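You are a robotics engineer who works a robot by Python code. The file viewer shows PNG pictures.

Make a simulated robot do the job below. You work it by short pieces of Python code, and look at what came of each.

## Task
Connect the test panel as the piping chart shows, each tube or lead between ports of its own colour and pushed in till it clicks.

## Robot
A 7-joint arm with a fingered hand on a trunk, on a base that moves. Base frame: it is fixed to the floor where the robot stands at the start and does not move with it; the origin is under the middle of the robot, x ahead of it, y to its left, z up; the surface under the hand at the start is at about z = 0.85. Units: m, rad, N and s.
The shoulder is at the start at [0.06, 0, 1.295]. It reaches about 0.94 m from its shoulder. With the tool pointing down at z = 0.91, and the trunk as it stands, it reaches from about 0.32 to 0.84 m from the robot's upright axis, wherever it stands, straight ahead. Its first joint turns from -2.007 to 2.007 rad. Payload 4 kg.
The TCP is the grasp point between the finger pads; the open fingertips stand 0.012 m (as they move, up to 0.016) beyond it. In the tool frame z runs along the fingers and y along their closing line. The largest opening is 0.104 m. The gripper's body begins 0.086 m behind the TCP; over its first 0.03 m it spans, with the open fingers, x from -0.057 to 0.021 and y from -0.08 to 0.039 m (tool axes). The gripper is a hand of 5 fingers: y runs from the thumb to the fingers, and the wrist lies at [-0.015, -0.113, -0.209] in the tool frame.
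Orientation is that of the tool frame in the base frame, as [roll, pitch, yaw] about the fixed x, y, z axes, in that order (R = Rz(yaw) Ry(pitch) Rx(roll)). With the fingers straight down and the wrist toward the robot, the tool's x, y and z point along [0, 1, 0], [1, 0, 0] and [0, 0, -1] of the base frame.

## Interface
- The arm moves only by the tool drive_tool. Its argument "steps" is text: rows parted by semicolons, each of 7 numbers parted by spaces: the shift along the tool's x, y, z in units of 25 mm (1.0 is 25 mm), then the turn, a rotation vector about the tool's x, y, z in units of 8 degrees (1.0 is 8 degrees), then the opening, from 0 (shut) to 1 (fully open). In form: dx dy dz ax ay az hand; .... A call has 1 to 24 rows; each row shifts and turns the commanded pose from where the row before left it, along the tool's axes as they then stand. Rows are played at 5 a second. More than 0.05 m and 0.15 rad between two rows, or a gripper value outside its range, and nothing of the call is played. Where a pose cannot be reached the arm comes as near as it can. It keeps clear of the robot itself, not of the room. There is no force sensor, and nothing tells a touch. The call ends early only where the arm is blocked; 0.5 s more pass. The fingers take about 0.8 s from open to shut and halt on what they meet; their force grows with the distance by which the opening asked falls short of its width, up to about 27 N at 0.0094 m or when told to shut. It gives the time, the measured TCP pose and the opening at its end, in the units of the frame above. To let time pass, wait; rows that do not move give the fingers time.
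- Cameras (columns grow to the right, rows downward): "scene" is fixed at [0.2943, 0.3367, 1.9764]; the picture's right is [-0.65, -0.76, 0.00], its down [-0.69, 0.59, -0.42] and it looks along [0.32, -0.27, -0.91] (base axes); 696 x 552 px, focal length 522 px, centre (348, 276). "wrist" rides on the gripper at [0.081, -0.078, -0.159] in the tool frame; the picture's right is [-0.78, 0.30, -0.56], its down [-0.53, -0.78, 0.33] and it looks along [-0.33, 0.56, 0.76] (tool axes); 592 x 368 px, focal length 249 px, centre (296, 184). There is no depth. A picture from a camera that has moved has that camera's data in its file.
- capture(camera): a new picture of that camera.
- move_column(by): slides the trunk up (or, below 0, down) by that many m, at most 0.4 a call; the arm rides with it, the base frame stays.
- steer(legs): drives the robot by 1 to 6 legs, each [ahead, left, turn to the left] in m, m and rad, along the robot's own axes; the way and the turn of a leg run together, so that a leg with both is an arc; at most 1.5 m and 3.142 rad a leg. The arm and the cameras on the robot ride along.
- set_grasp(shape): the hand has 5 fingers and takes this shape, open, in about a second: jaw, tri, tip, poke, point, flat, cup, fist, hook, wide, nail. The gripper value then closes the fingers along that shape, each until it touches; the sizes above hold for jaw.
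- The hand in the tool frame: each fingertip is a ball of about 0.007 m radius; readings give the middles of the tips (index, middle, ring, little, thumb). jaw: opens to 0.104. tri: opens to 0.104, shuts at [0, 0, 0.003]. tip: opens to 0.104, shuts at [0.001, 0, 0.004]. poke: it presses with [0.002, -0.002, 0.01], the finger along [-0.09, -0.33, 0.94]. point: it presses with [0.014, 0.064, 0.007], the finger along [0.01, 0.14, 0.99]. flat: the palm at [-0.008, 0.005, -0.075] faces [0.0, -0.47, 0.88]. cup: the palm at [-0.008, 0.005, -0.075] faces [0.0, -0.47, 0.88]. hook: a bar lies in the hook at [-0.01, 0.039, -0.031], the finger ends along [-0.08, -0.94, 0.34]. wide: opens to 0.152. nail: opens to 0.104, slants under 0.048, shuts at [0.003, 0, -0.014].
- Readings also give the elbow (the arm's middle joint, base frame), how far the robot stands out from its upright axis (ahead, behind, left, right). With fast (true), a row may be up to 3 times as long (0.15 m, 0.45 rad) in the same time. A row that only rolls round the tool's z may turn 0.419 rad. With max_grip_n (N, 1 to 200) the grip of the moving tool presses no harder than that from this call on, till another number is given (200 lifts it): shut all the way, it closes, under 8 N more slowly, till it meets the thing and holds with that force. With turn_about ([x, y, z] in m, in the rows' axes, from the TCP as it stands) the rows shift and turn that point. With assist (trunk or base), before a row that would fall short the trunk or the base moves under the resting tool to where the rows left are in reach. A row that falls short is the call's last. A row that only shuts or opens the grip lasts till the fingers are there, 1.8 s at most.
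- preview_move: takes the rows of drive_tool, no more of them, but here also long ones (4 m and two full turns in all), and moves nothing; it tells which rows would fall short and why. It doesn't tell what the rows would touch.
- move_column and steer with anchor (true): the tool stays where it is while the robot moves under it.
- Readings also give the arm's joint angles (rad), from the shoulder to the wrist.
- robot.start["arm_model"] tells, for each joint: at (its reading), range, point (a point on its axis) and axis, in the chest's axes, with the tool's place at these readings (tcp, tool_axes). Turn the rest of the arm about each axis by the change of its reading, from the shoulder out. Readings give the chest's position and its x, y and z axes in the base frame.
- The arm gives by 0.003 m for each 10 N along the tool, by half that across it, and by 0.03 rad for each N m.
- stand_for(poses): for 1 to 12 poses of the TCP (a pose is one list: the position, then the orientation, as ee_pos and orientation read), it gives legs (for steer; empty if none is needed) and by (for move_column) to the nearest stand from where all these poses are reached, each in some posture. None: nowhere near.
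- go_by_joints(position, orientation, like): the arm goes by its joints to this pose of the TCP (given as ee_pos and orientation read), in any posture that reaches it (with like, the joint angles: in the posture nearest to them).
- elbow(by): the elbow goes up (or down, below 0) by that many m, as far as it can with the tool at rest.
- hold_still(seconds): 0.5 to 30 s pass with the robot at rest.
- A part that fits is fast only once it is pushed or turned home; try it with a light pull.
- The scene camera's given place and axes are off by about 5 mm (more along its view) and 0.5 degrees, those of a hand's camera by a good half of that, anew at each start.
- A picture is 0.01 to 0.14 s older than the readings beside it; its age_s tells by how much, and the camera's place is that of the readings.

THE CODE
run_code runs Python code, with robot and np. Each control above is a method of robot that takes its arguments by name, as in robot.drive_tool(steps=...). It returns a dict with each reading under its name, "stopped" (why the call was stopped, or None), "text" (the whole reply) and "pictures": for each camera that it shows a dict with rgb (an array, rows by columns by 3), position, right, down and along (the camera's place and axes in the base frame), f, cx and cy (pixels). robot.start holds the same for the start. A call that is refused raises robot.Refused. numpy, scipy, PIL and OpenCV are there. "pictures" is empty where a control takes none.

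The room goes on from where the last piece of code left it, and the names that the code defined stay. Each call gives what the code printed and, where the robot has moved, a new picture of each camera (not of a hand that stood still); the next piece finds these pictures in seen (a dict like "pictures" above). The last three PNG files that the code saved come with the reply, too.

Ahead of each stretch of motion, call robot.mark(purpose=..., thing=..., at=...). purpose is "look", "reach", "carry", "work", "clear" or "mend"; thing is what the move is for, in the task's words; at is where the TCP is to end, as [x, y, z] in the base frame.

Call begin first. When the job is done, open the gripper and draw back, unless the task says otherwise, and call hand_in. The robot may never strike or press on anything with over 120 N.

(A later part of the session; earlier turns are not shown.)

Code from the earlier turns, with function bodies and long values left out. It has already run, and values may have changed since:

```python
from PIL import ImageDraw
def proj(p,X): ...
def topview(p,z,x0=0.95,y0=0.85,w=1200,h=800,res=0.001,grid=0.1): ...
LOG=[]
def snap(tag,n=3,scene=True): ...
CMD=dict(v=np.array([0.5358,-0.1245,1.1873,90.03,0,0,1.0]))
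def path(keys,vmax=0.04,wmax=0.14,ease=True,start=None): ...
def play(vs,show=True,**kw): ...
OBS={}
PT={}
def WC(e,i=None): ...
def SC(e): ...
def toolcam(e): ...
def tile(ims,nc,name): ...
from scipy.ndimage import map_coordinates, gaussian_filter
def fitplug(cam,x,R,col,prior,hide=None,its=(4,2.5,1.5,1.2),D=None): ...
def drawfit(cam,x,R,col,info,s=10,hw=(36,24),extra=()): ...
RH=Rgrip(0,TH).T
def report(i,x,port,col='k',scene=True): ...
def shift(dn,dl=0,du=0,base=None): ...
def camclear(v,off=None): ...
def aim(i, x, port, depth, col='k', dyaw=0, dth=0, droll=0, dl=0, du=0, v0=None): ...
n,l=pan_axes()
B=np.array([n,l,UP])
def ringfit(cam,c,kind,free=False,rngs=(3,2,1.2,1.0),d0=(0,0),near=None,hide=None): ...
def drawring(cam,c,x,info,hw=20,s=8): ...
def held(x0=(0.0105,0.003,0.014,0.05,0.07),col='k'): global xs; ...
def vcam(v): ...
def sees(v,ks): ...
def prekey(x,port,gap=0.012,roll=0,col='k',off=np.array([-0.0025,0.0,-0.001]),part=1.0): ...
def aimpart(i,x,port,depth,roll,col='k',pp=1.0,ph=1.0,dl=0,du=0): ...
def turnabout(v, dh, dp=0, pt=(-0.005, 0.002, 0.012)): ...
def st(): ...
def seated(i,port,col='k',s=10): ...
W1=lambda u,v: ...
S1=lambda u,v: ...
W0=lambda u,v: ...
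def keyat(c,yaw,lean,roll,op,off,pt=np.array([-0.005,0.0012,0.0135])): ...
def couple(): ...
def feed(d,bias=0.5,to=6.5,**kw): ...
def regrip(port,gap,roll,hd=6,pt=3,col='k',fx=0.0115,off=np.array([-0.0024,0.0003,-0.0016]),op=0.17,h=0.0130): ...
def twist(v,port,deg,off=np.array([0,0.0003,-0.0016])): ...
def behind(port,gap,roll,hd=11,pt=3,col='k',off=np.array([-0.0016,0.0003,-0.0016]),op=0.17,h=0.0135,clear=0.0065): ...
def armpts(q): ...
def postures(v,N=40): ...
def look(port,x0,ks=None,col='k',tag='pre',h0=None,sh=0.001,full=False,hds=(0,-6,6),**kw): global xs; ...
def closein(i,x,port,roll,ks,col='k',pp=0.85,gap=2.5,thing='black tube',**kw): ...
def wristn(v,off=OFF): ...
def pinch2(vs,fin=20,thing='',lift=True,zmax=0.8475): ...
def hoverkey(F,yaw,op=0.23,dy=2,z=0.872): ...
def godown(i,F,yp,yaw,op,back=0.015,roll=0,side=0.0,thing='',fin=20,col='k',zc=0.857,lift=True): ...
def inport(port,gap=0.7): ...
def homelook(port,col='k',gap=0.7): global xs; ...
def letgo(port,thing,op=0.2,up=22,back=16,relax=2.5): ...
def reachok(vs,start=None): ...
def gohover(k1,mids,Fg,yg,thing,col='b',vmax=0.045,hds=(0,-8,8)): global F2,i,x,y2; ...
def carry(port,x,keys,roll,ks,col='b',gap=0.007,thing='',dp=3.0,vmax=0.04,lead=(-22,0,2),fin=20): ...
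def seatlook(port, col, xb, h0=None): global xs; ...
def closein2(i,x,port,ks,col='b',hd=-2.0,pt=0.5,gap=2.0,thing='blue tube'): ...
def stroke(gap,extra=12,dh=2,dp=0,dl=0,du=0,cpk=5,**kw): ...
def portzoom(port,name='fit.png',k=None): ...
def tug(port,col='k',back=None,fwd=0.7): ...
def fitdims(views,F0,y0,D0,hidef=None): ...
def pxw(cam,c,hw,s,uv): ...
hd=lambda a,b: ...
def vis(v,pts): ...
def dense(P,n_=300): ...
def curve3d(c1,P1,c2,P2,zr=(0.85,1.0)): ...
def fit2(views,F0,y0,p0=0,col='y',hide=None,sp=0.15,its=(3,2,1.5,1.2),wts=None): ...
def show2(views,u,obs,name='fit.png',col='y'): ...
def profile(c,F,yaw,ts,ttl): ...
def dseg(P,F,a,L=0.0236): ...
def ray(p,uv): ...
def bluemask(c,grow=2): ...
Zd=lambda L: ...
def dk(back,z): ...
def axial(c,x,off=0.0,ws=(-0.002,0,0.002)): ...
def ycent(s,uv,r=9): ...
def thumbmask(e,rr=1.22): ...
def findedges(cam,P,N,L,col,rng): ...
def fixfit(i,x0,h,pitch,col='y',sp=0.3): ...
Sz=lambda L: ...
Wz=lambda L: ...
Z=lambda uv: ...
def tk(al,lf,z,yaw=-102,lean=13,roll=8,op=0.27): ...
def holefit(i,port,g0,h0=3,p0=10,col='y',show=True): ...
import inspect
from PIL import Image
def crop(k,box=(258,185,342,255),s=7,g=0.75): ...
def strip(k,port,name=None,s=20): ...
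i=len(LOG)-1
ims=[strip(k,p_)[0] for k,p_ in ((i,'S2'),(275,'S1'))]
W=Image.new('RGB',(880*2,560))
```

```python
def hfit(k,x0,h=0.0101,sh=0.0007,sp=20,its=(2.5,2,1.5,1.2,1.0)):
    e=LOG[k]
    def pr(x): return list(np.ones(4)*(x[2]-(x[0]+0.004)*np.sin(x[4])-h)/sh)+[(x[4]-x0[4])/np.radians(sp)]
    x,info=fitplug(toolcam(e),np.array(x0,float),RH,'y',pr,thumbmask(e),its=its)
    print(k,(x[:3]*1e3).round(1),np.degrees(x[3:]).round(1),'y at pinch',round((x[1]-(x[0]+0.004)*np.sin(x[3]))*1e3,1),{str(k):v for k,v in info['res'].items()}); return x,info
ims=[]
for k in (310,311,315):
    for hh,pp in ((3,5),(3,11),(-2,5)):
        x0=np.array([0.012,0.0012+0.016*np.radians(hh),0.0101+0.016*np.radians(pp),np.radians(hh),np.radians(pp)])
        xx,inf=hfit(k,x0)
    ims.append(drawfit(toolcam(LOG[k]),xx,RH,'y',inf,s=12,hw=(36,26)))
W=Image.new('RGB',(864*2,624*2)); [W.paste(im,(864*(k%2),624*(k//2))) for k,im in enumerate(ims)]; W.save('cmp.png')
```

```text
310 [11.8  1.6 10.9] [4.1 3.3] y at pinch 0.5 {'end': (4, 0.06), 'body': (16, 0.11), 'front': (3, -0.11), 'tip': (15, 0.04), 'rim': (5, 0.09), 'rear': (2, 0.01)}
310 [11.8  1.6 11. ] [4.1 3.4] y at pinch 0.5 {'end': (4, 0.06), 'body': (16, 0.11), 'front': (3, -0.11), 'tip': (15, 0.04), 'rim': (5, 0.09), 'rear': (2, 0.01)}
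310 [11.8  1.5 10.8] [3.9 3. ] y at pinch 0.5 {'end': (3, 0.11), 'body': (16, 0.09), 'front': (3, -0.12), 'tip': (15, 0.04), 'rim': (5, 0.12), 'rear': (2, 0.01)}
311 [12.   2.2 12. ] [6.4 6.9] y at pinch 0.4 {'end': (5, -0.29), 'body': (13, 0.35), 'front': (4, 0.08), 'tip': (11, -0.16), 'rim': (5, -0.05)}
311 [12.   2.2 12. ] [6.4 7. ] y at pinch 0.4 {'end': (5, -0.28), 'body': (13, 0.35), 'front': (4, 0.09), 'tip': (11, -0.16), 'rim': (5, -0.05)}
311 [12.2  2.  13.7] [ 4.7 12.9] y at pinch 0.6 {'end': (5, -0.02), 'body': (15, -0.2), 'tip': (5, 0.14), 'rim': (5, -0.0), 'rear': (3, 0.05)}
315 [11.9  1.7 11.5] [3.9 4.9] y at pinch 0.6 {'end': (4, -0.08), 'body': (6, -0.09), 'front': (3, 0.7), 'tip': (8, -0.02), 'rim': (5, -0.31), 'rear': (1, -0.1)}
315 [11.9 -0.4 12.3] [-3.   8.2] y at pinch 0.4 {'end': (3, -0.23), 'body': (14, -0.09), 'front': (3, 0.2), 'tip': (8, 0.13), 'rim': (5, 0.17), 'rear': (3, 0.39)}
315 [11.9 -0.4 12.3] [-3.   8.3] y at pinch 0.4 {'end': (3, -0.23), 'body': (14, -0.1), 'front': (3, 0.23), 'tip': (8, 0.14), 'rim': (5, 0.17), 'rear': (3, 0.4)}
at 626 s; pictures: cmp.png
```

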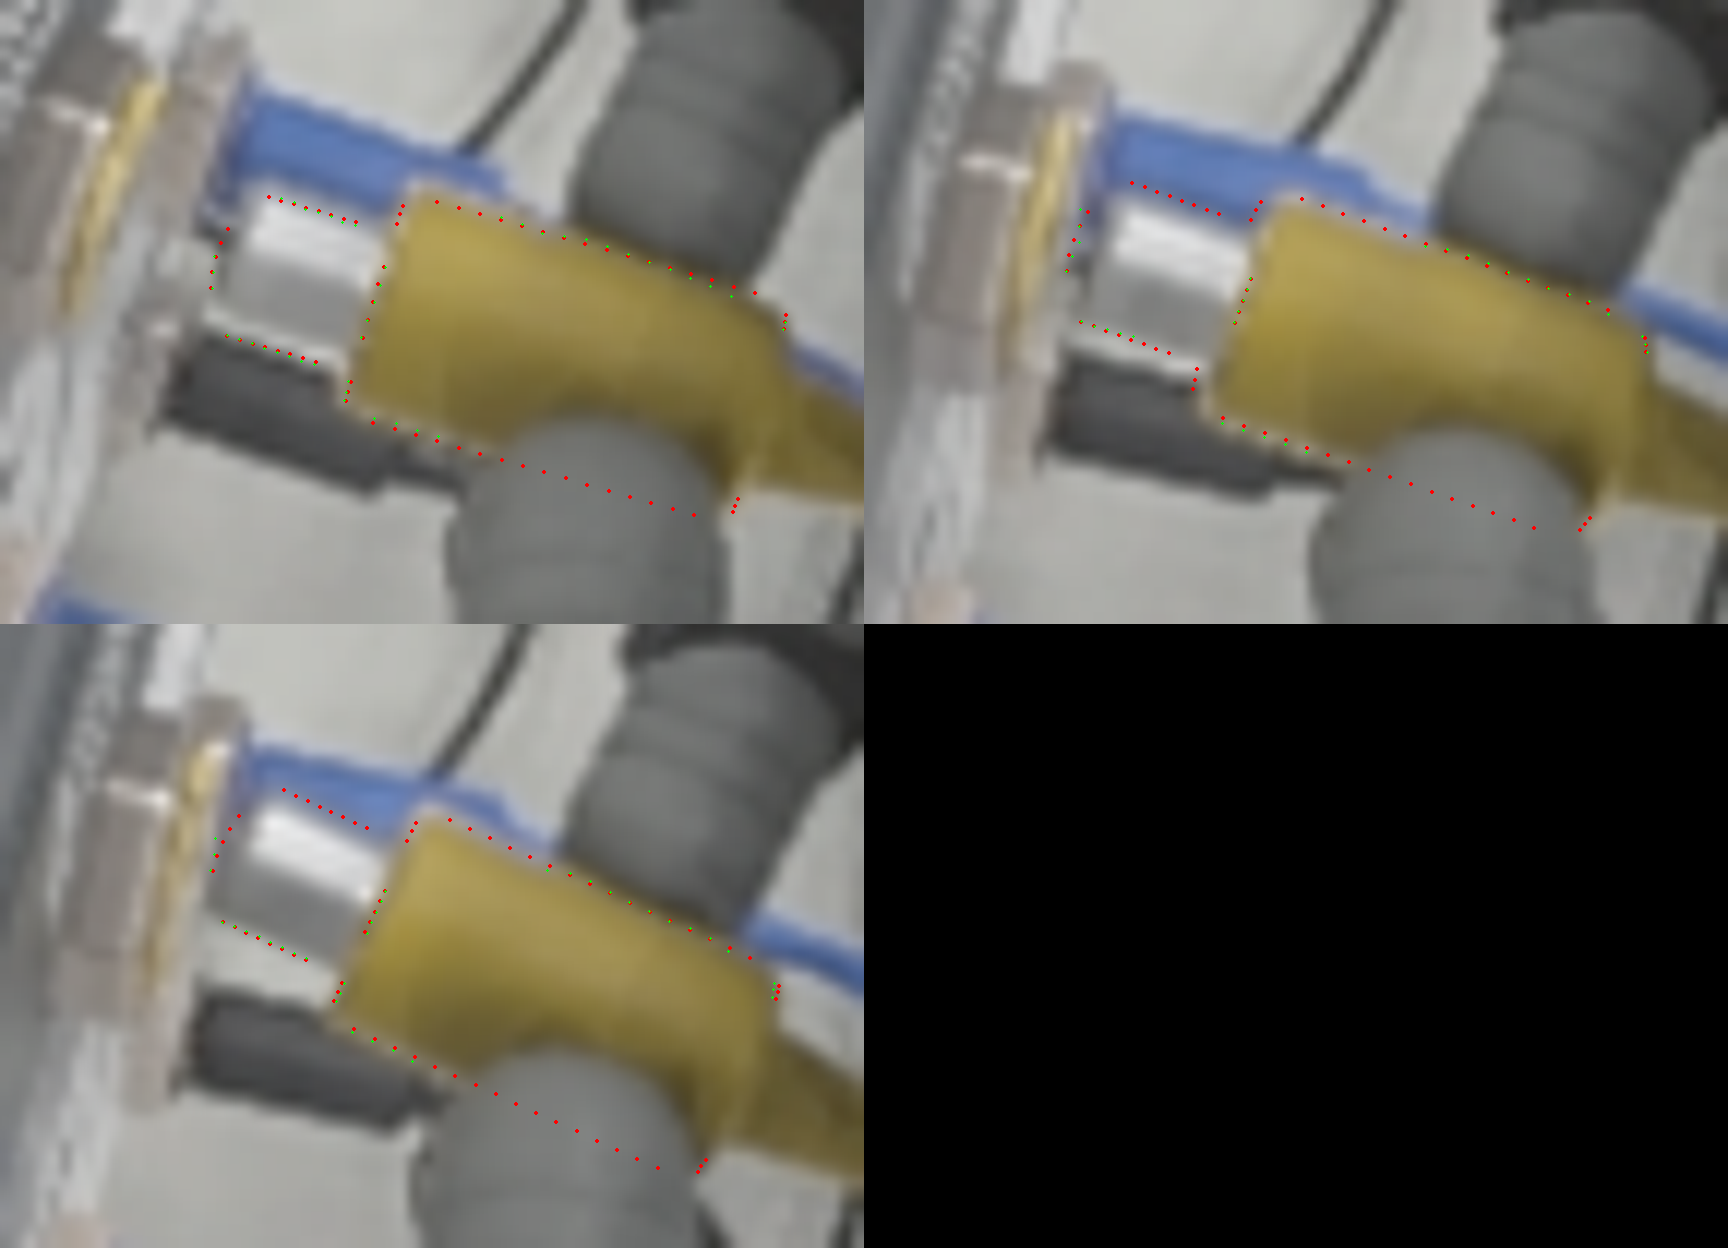

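```python
x=xx.copy(); d,F,a=report(i,x,'S2','y',False)
v=aim(i,x,'S2',-0.8,'y',5.5,-2.5,dl=0.1,du=0.2); print(v.round(4),(B@(v[:3]-CMD['v'][:3])*1e3).round(1),camclear(shift(20,base=v)))
play(path([v],vmax=0.008),show=False); st()
e=snap('s2-pre',n=5); i=len(LOG)-1; x,inf=hfit(i,x); d,F,a=report(i,x,'S2','y',False)
ims=[strip(i,'S2')[0],drawfit(toolcam(e),x,RH,'y',inf,s=12,hw=(36,23))]
W=Image.new('RGB',(880*2,560)); [W.paste(im,(880*(k%2),560*(k//2))) for k,im in enumerate(ims)]; W.save('cmp.png')
```

```text
tip end - hole (in, left, up) mm [-0.7 -1.8  2.3]  heading/pitch deg [-10.9   3.5]
[ 0.7768  0.0478  1.0402 -8.6657 23.057   0.      0.    ] [-0.9 -0.2 -1.1] 17.8
lag [-0.3 -1.8 -0.4] pos [ 766.8  129.3 1039.8] tips [[-3.7, -10.0, 14.2], [-2.7, 13.7, 16.0]] op 0.0072
316 [11.9 -0.2 13. ] [-2.8 10.7] y at pinch 0.6 {'end': (5, 0.01), 'body': (14, -0.11), 'front': (3, 0.1), 'tip': (8, 0.09), 'rim': (5, 0.11), 'rear': (2, 0.45)}
tip end - hole (in, left, up) mm [-2.1  0.   1.2]  heading/pitch deg [-5.1  3.4]
316 t dir [-0.    0.9  -0.44] los [0.   0.44 0.9 ]
at 627 s; pictures: scene, wrist, cmp.png
```

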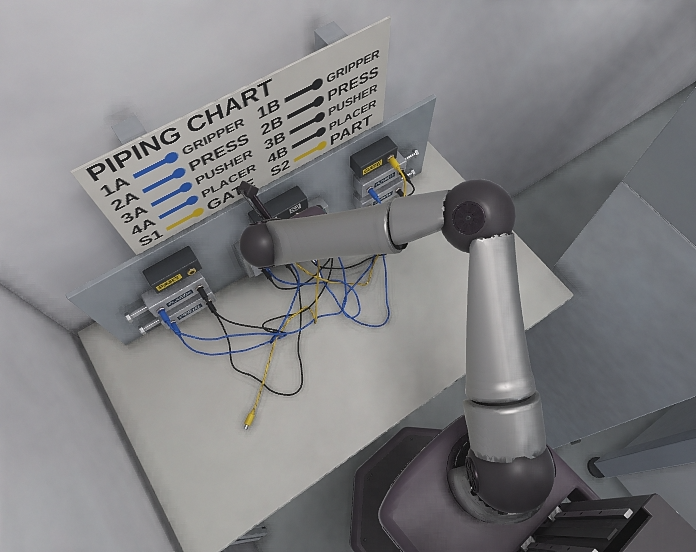

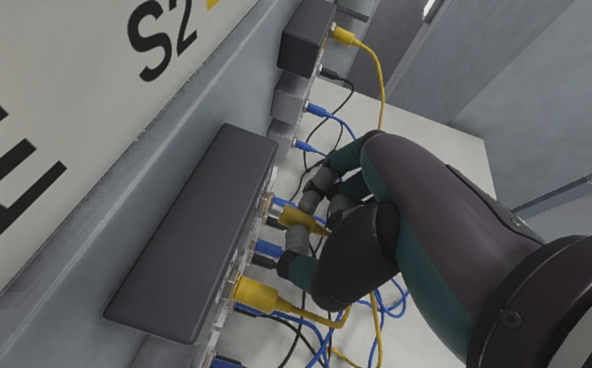

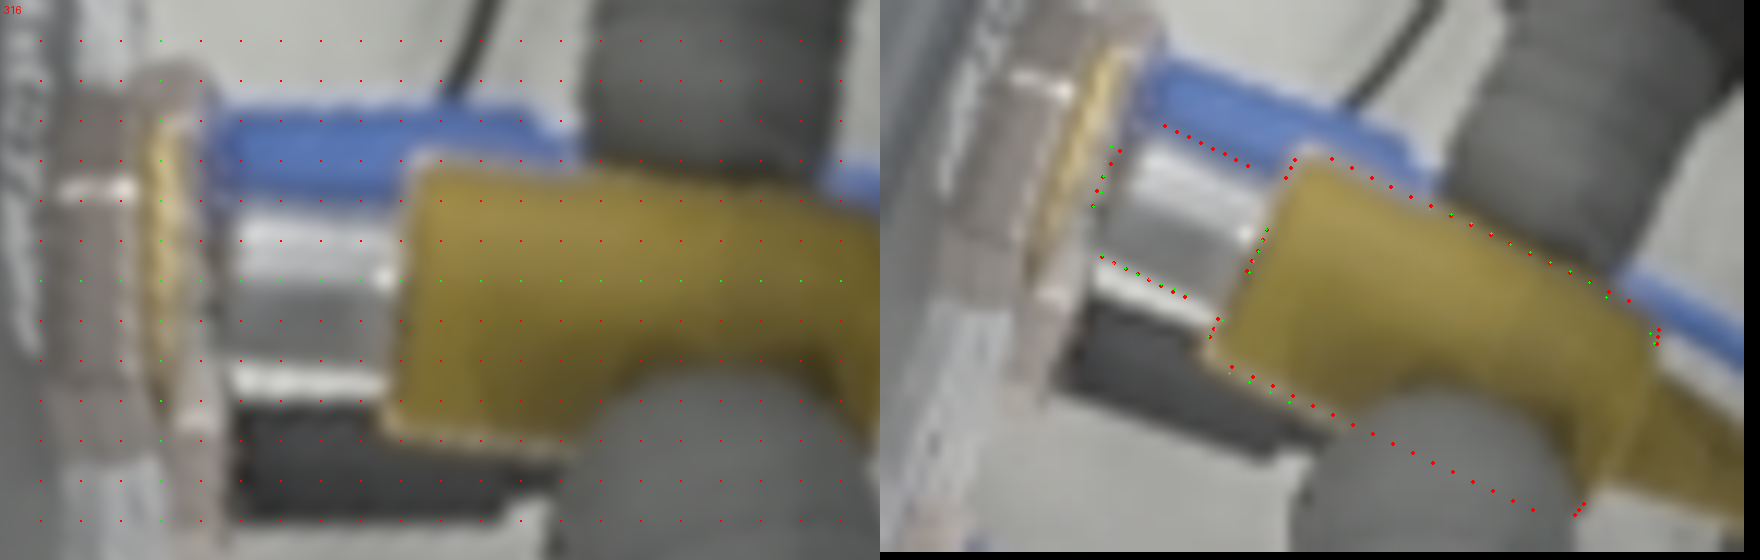

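```python
robot.mark(purpose='work',thing='second yellow lead plug into port S2',at=[float(a) for a in shift(12)[:3]])
play([shift(1.5,-0.1,-0.3),shift(4.5,-0.2,-0.4),shift(7.5,-0.2,-0.7)],show=False); st()
e=snap('s2-in',n=4); i=len(LOG)-1
ims=[strip(i,'S2')[0],strip(275,'S1')[0]]
W=Image.new('RGB',(880*2,560)); [W.paste(im,(880*(k%2),560*(k//2))) for k,im in enumerate(ims)]; W.save('cmp.png')
```

```text
lag [-3.  -1.7 -2.9] pos [ 771.6  129.2 1036.6] tips [[-1.1, -9.0, 15.4], [-7.4, 12.5, 15.6]] op 0.0072
317 t dir [ 0.    0.89 -0.45] los [-0.    0.45  0.89]
275 t dir [-0.    0.91 -0.42] los [0.   0.42 0.91]
at 629 s; pictures: scene, wrist, cmp.png
```

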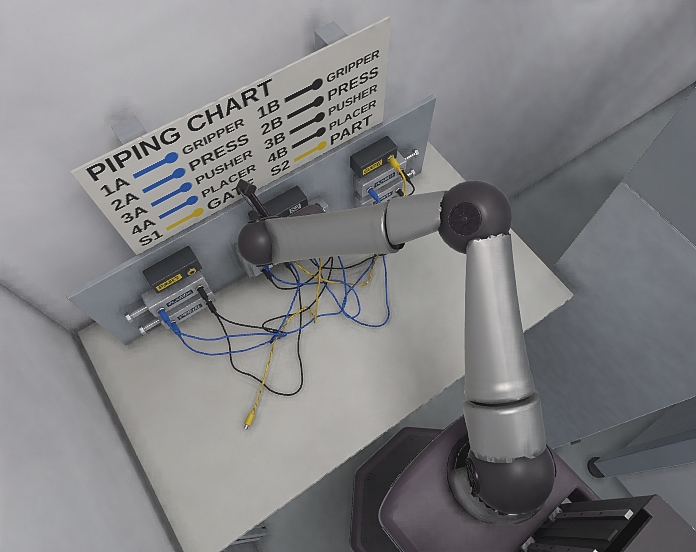

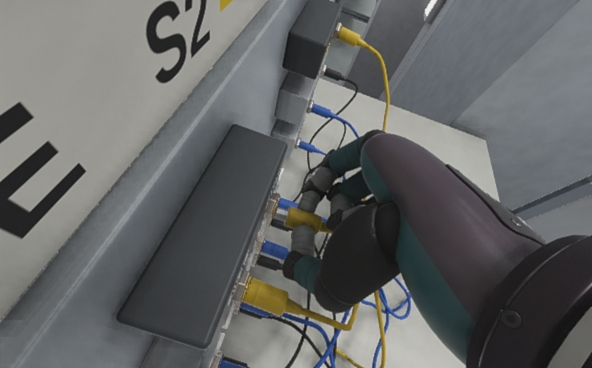

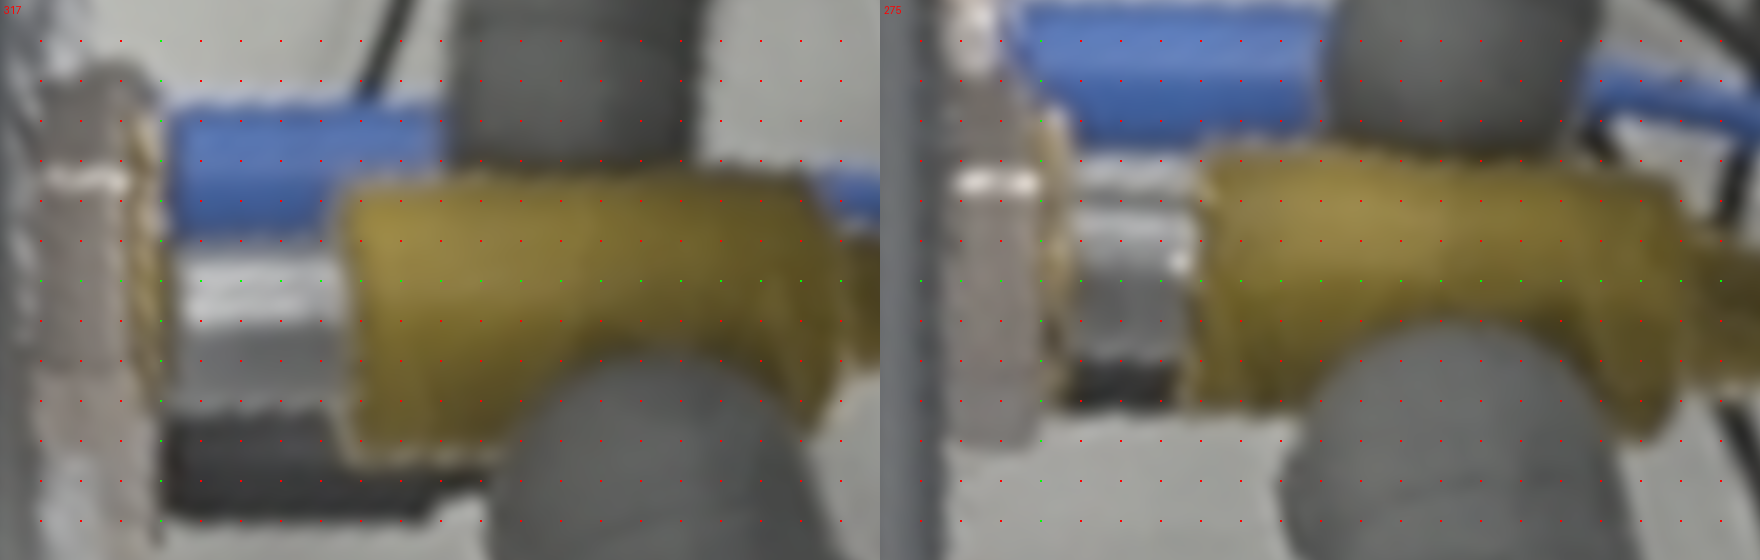

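```python
robot.mark(purpose='mend',thing='second yellow lead plug into port S2',at=[float(a) for a in shift(3,-2.9,1.5)[:3]])
play([shift(0,-1.0,0.5),shift(0,-2.0,1.2),shift(0.3,-2.9,1.6)],show=False); st()
e=snap('s2-in',n=4); i=len(LOG)-1
ims=[strip(i,'S2')[0],strip(i-1,'S2')[0]]
W=Image.new('RGB',(880*2,560)); [W.paste(im,(880*(k%2),560*(k//2))) for k,im in enumerate(ims)]; W.save('cmp.png')
```

```text
lag [-2.7 -0.6 -3.8] pos [ 772.2  127.5 1037.3] tips [[-3.4, -9.7, 14.2], [-6.0, 12.7, 14.8]] op 0.0072
318 t dir [-0.    0.9  -0.44] los [0.   0.44 0.9 ]
317 t dir [ 0.    0.89 -0.45] los [-0.    0.45  0.89]
at 630 s; pictures: scene, wrist, cmp.png
```

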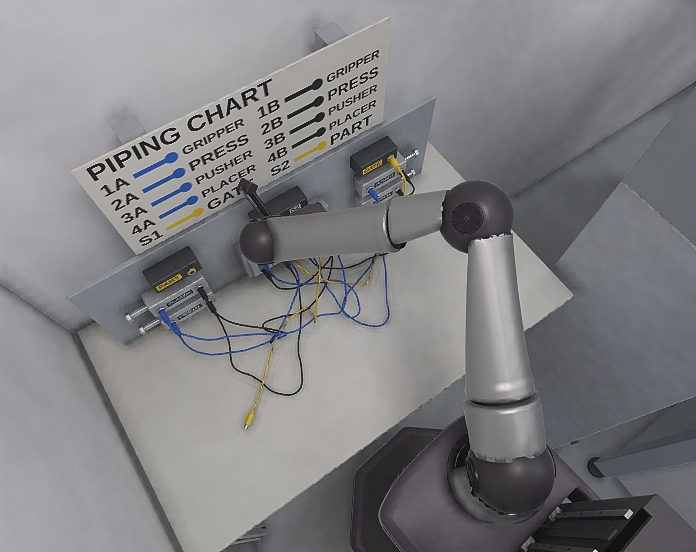

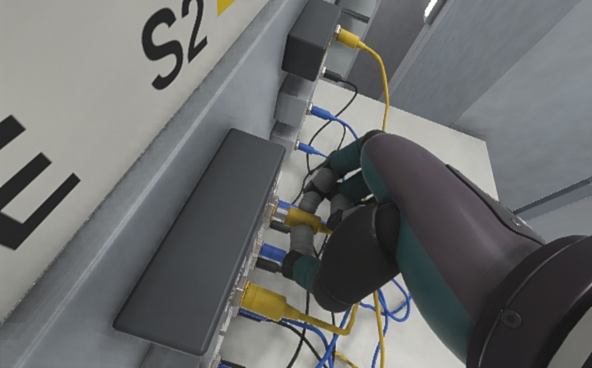

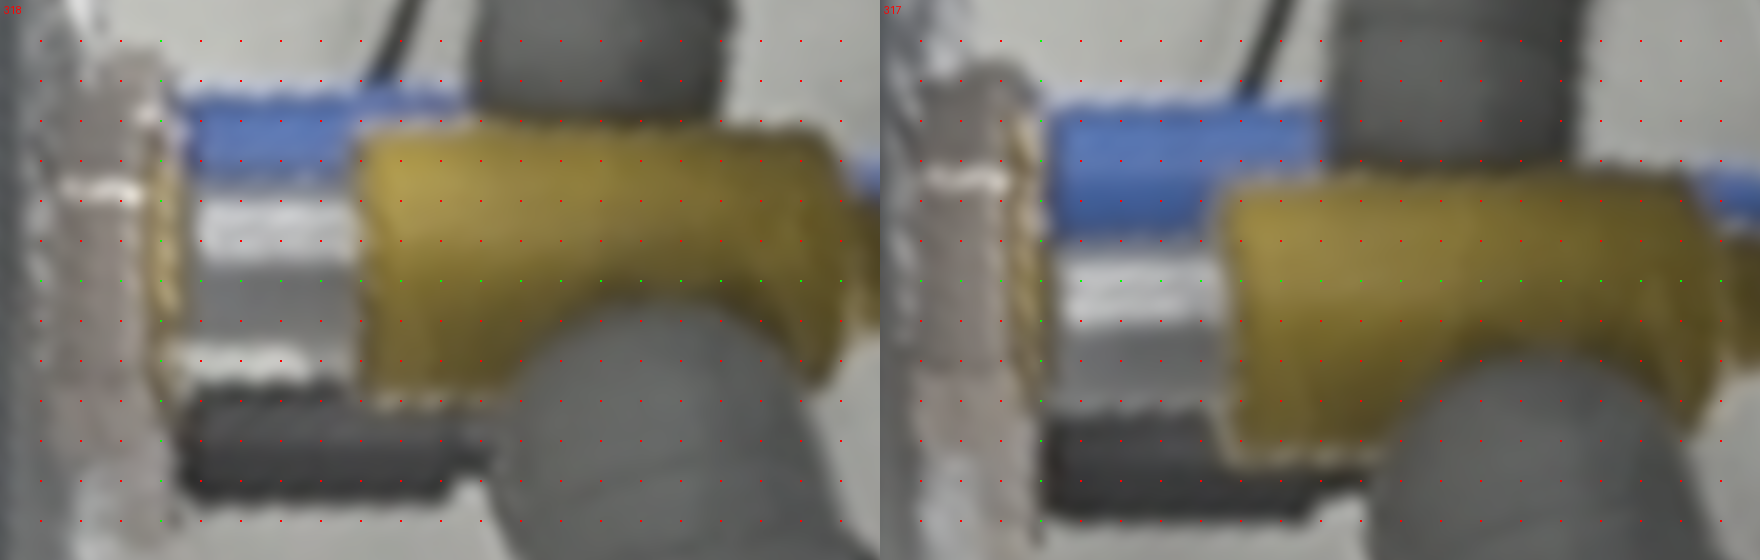

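```python
def ts(dn,t,s): return shift(dn,0.9*t+0.44*s,-0.44*t+0.9*s)
play([ts(0,0.9,0.3),ts(0,1.2,1.2),ts(0.2,1.2,2.1),ts(0.4,1.2,3.0)],show=False); st()
e=snap('s2-in',n=4); i=len(LOG)-1
ims=[strip(i,'S2')[0],strip(i-1,'S2')[0]]
W=Image.new('RGB',(880*2,560)); [W.paste(im,(880*(k%2),560*(k//2))) for k,im in enumerate(ims)]; W.save('cmp.png')
```

```text
lag [-2.6 -1.2 -3.3] pos [ 772.7  129.2 1039.9] tips [[-3.4, -9.7, 14.2], [-5.7, 12.2, 15.7]] op 0.0072
319 t dir [ 0.    0.9  -0.45] los [-0.    0.45  0.9 ]
318 t dir [-0.    0.9  -0.44] los [0.   0.44 0.9 ]
at 631 s; pictures: scene, wrist, cmp.png
```

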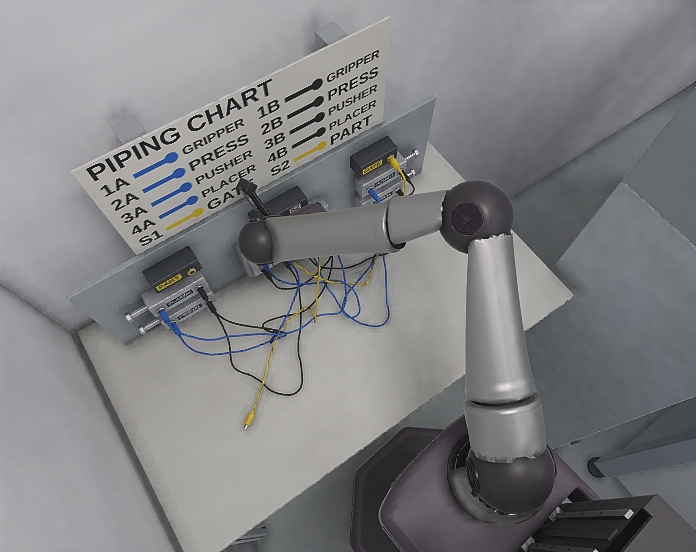

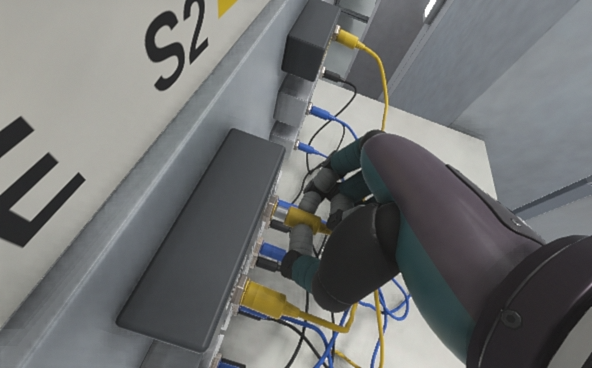

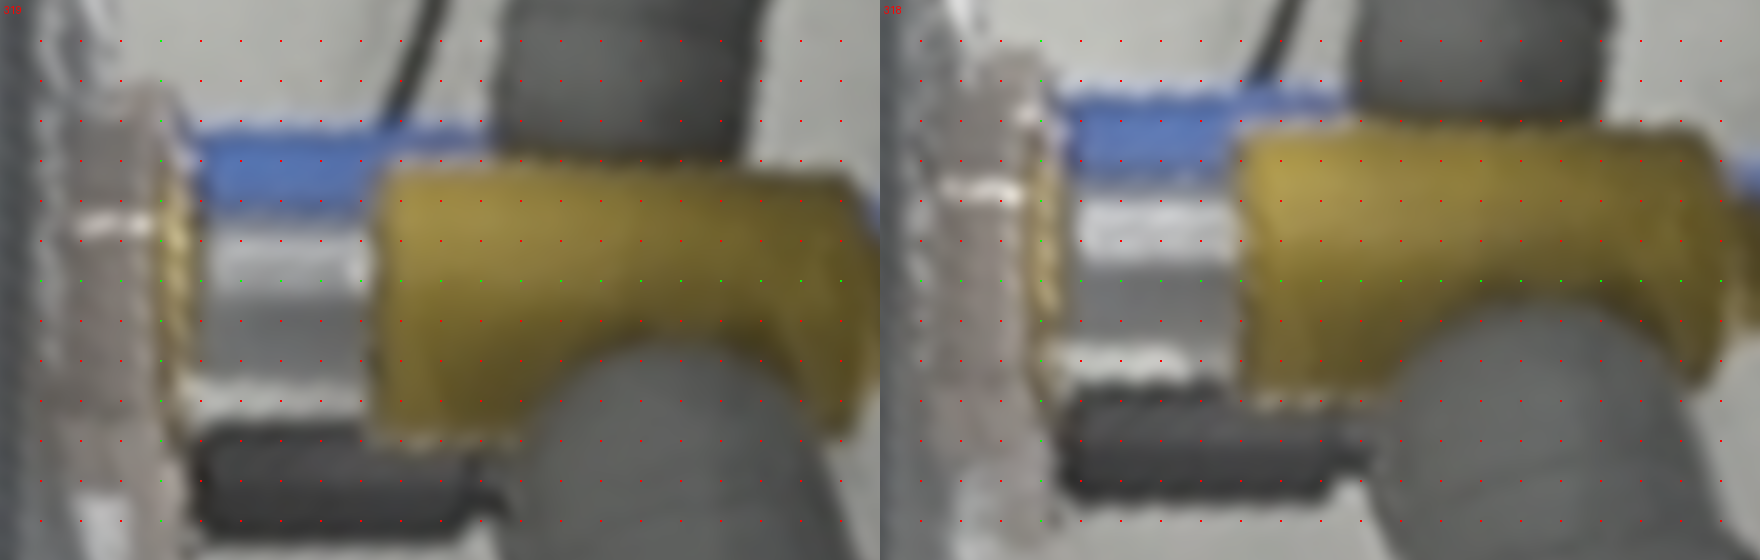

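```python
play([shift(-4.5,0,0),shift(-5,0.4,-1.0),shift(-5,0.9,-3.3),shift(-2.5,0.9,-3.3),shift(0,0.9,-3.3),shift(1,0.9,-3.4)],show=False); st()
e=snap('s2-in',n=4); i=len(LOG)-1
ims=[strip(i,'S2')[0],strip(i-1,'S2')[0]]
W=Image.new('RGB',(880*2,560)); [W.paste(im,(880*(k%2),560*(k//2))) for k,im in enumerate(ims)]; W.save('cmp.png')
```

```text
lag [-2.9 -2.5 -3.1] pos [ 773.4  128.8 1036.7] tips [[-3.4, -9.7, 14.2], [-4.9, 12.2, 16.0]] op 0.0066
320 t dir [ 0.    0.89 -0.45] los [-0.    0.45  0.89]
319 t dir [ 0.    0.9  -0.45] los [-0.    0.45  0.9 ]
at 633 s; pictures: scene, wrist, cmp.png
```

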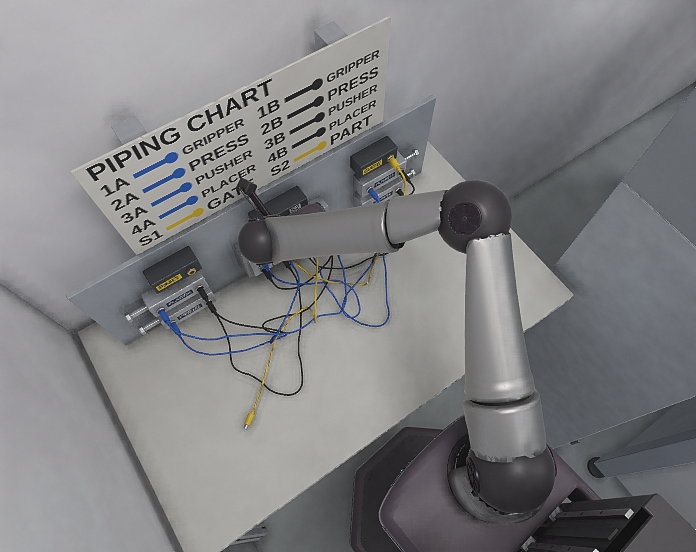

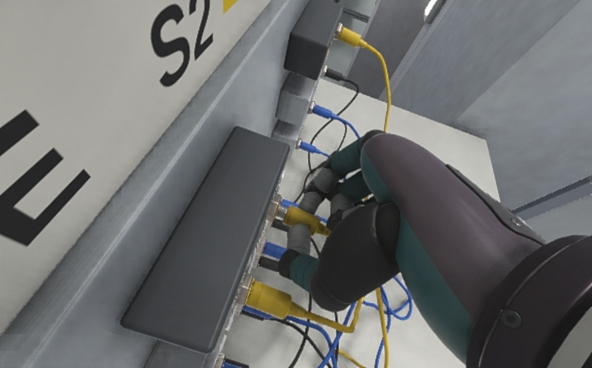

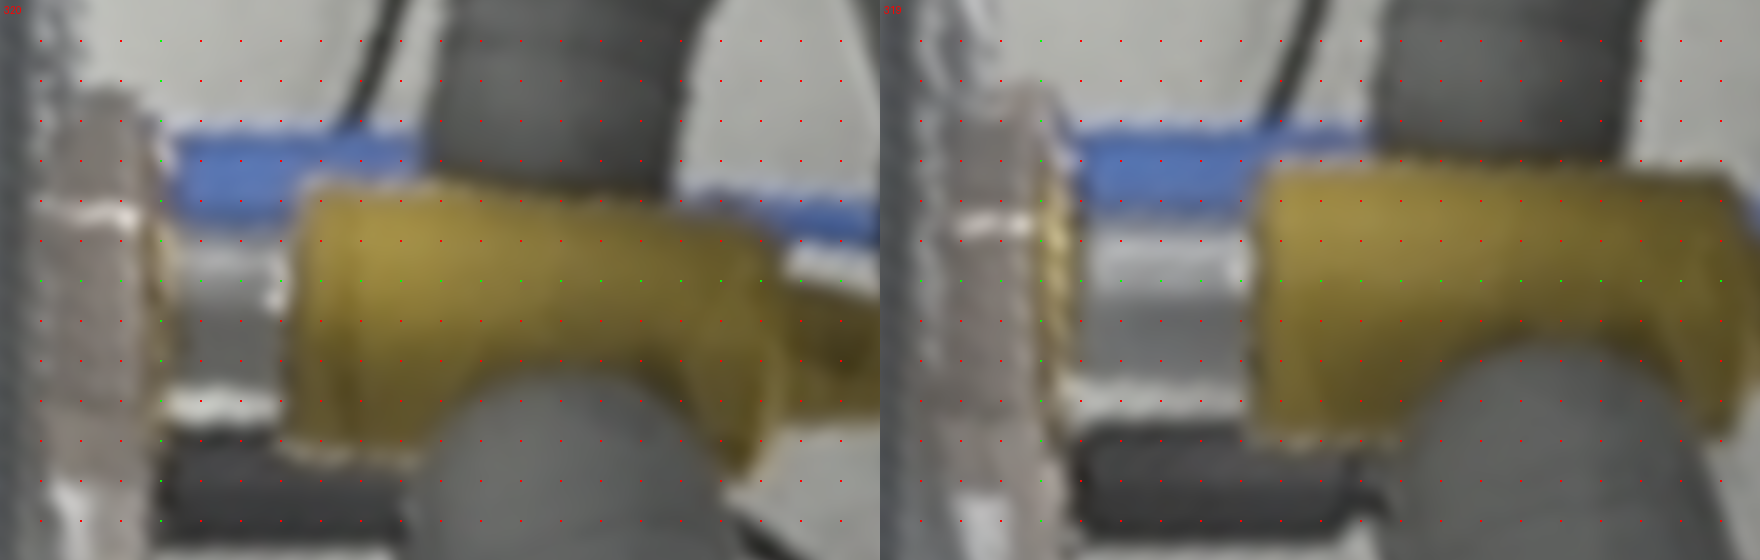

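```python
robot.mark(purpose='work',thing='second yellow lead plug into port S2',at=[float(a) for a in shift(8)[:3]])
stroke(6.4,10,dh=0,dl=-0.2,du=0.6,cpk=4.5,max_grip_n=24)
e=snap('s2-home',n=4); i=len(LOG)-1
ims=[strip(i,'S2')[0],strip(276,'S1')[0]]
W=Image.new('RGB',(880*2,560)); [W.paste(im,(880*(k%2),560*(k//2))) for k,im in enumerate(ims)]; W.save('cmp.png')
```

```text
lag [-8.5 -4.2 -2.1] pos [ 784.2  126.9 1036.9] tips [[-4.0, -10.1, 13.5], [-8.4, 10.8, 14.9]] op 0.0067
321 t dir [ 0.    0.9  -0.44] los [-0.    0.44  0.9 ]
276 t dir [-0.    0.91 -0.42] los [-0.    0.42  0.91]
at 635 s; pictures: scene, wrist, cmp.png
```

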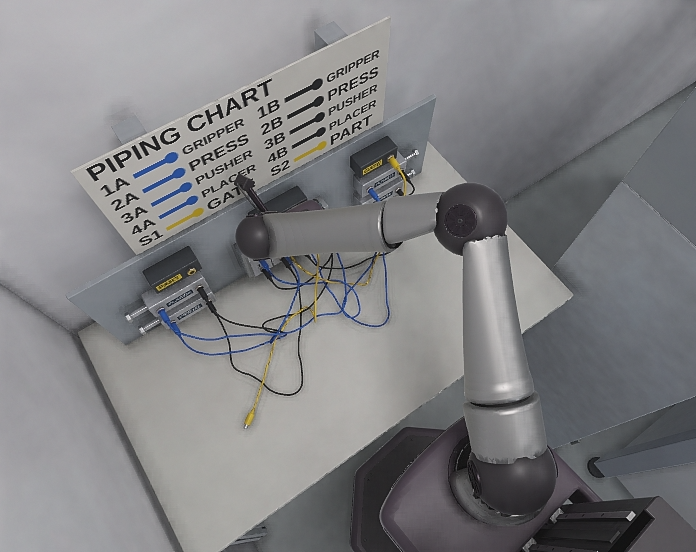

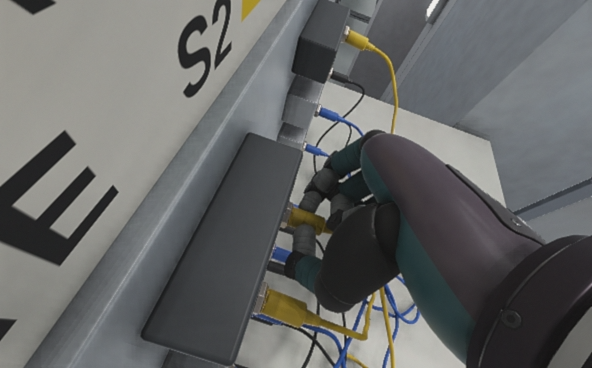

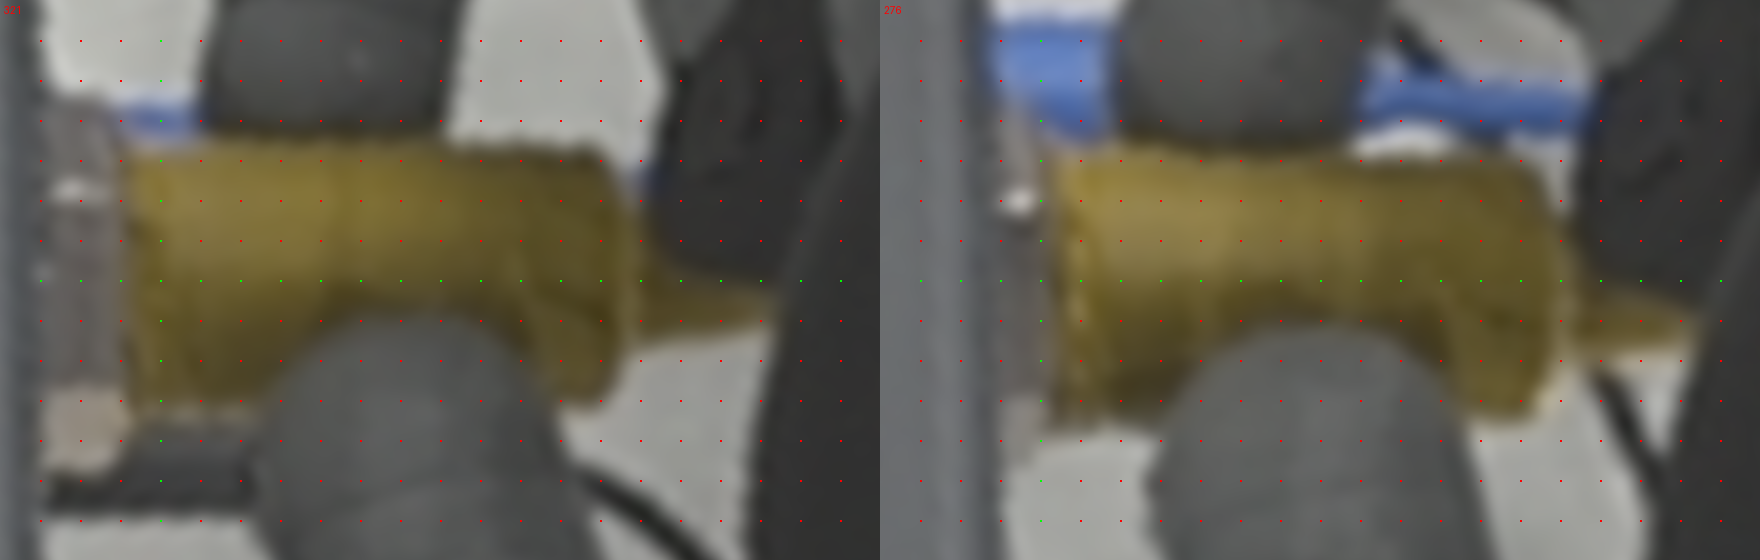

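```python
robot.mark(purpose='work',thing='light pull on yellow plug in port S2',at=[float(a) for a in shift(-9)[:3]])
tug('S2','y',fwd=1.2); i=len(LOG)-1
ims=[strip(i,'S2')[0],strip(278,'S1')[0]]
W=Image.new('RGB',(880*2,560)); [W.paste(im,(880*(k%2),560*(k//2))) for k,im in enumerate(ims)]; W.save('fit.png')
s=SC(LOG[i]); topview(s,0.855,x0=0.88,y0=0.50,w=1200,h=860,res=0.0005,grid=0.05).save('top.png')
```

```text
lag [ 0.5 -2.7 -2.5] pos [ 780.2  125.5 1035.4] tips [[1.0, -9.0, 14.1], [-5.7, 11.8, 15.2]] op 0.006
322 t dir [ 0.    0.9  -0.44] los [-0.    0.44  0.9 ]
278 t dir [-0.    0.91 -0.42] los [0.   0.42 0.91]
at 636 s; pictures: scene, wrist, fit.png, top.png
```

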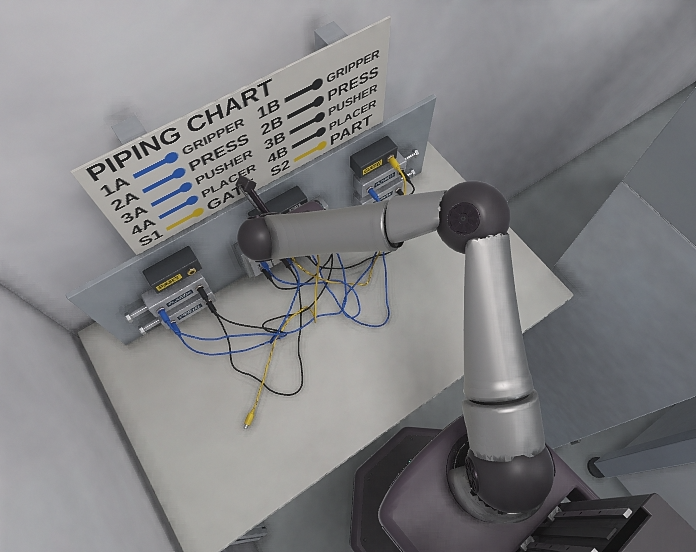

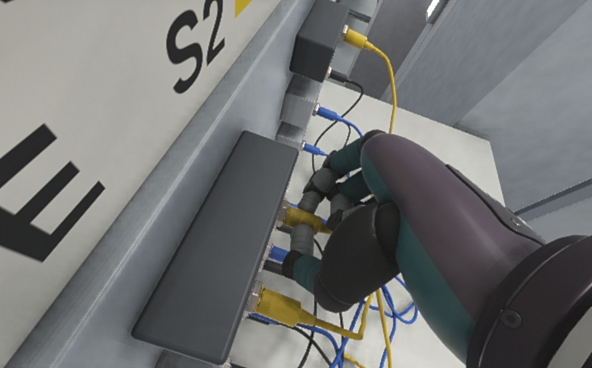

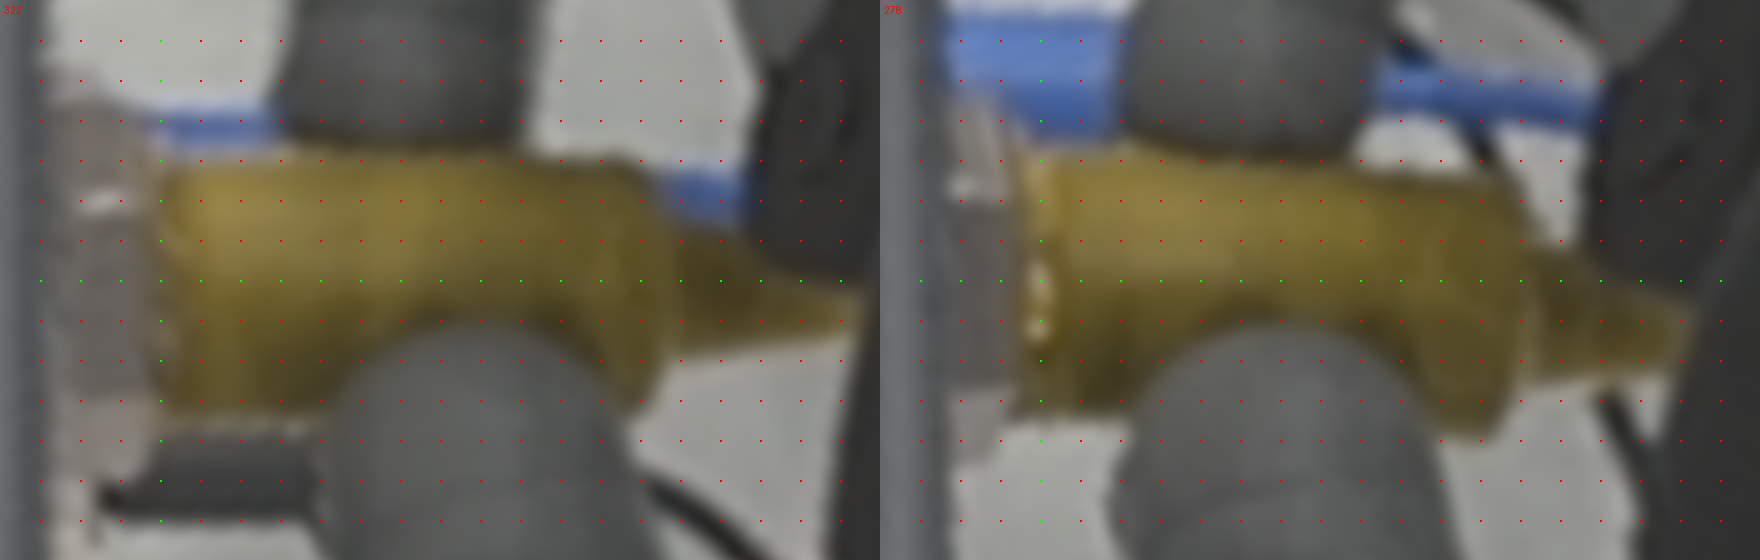

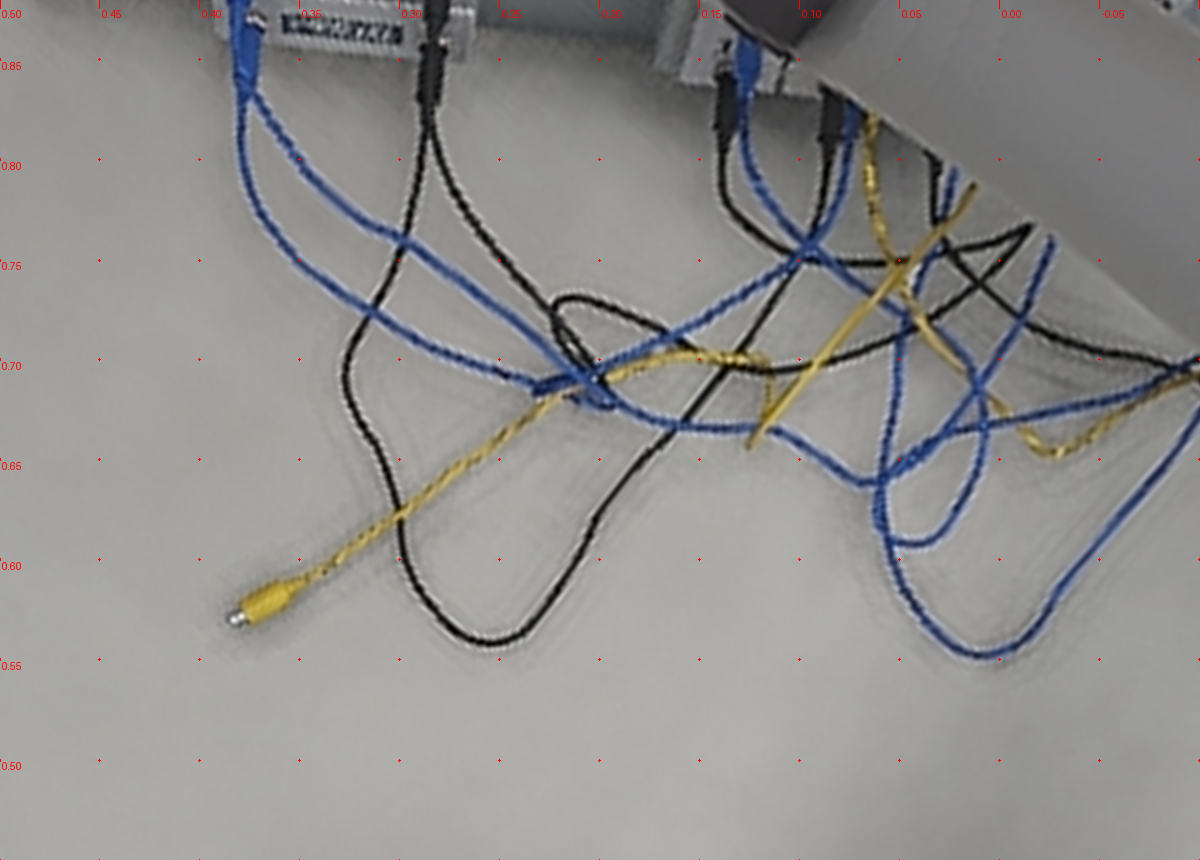

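```python
print(B@PT['PART'],[k for k in OBS if k[2]=='PART'])
cand=[]
for k in range(len(LOG)):
    w=WC(LOG[k],k); dd=PT['PART']-w['position']; uv=proj(w,PT['PART'])
    if dd@w['along']>0.02 and 10<uv[0]<582 and 10<uv[1]<358 and dd@n/np.linalg.norm(dd)>0.12 and np.linalg.norm(dd)<0.45: cand.append(k); print(k,LOG[k]['tag'],uv.round(0),round(np.linalg.norm(dd),3),(B@dd/np.linalg.norm(dd)).round(2),[kk[2] for kk in OBS if kk[0]==k and kk[1]=='w'])
ims=[]
for k in cand[:16]:
    w=WC(LOG[k],k); xx_,info=ringfit(w,PT['PART'],'yel',rngs=(7,4,2,1.2,1)); ims.append(drawring(w,PT['PART'],xx_,info)); print(k,None if xx_ is None else (xx_.round(2),info['n'],round(info['rms'],2)))
tile(ims,4,'rings.png')
```

```text
[0.7896 0.3693 1.0655] [(0, 's', 'PART')]
173 preLuB [259. 116.] 0.125 [ 0.27 -0.73 -0.62] ['LuB', 'LuA', '1A', 'S1', 'LlA']
174 inLuB [287. 124.] 0.121 [ 0.16 -0.75 -0.64] []
240 preLuA [310.  35.] 0.186 [ 0.13 -0.87 -0.47] ['LuA', 'LuB']
173 (array([0.66, 1.95, 7.34, 1.27]), 40, 0.31)
174 (array([-0.61,  2.58,  7.46,  0.9 ]), 36, 0.31)
240 (array([0.03, 1.04, 7.5 , 1.27]), 38, 0.23)
at 636 s; pictures: rings.png
```

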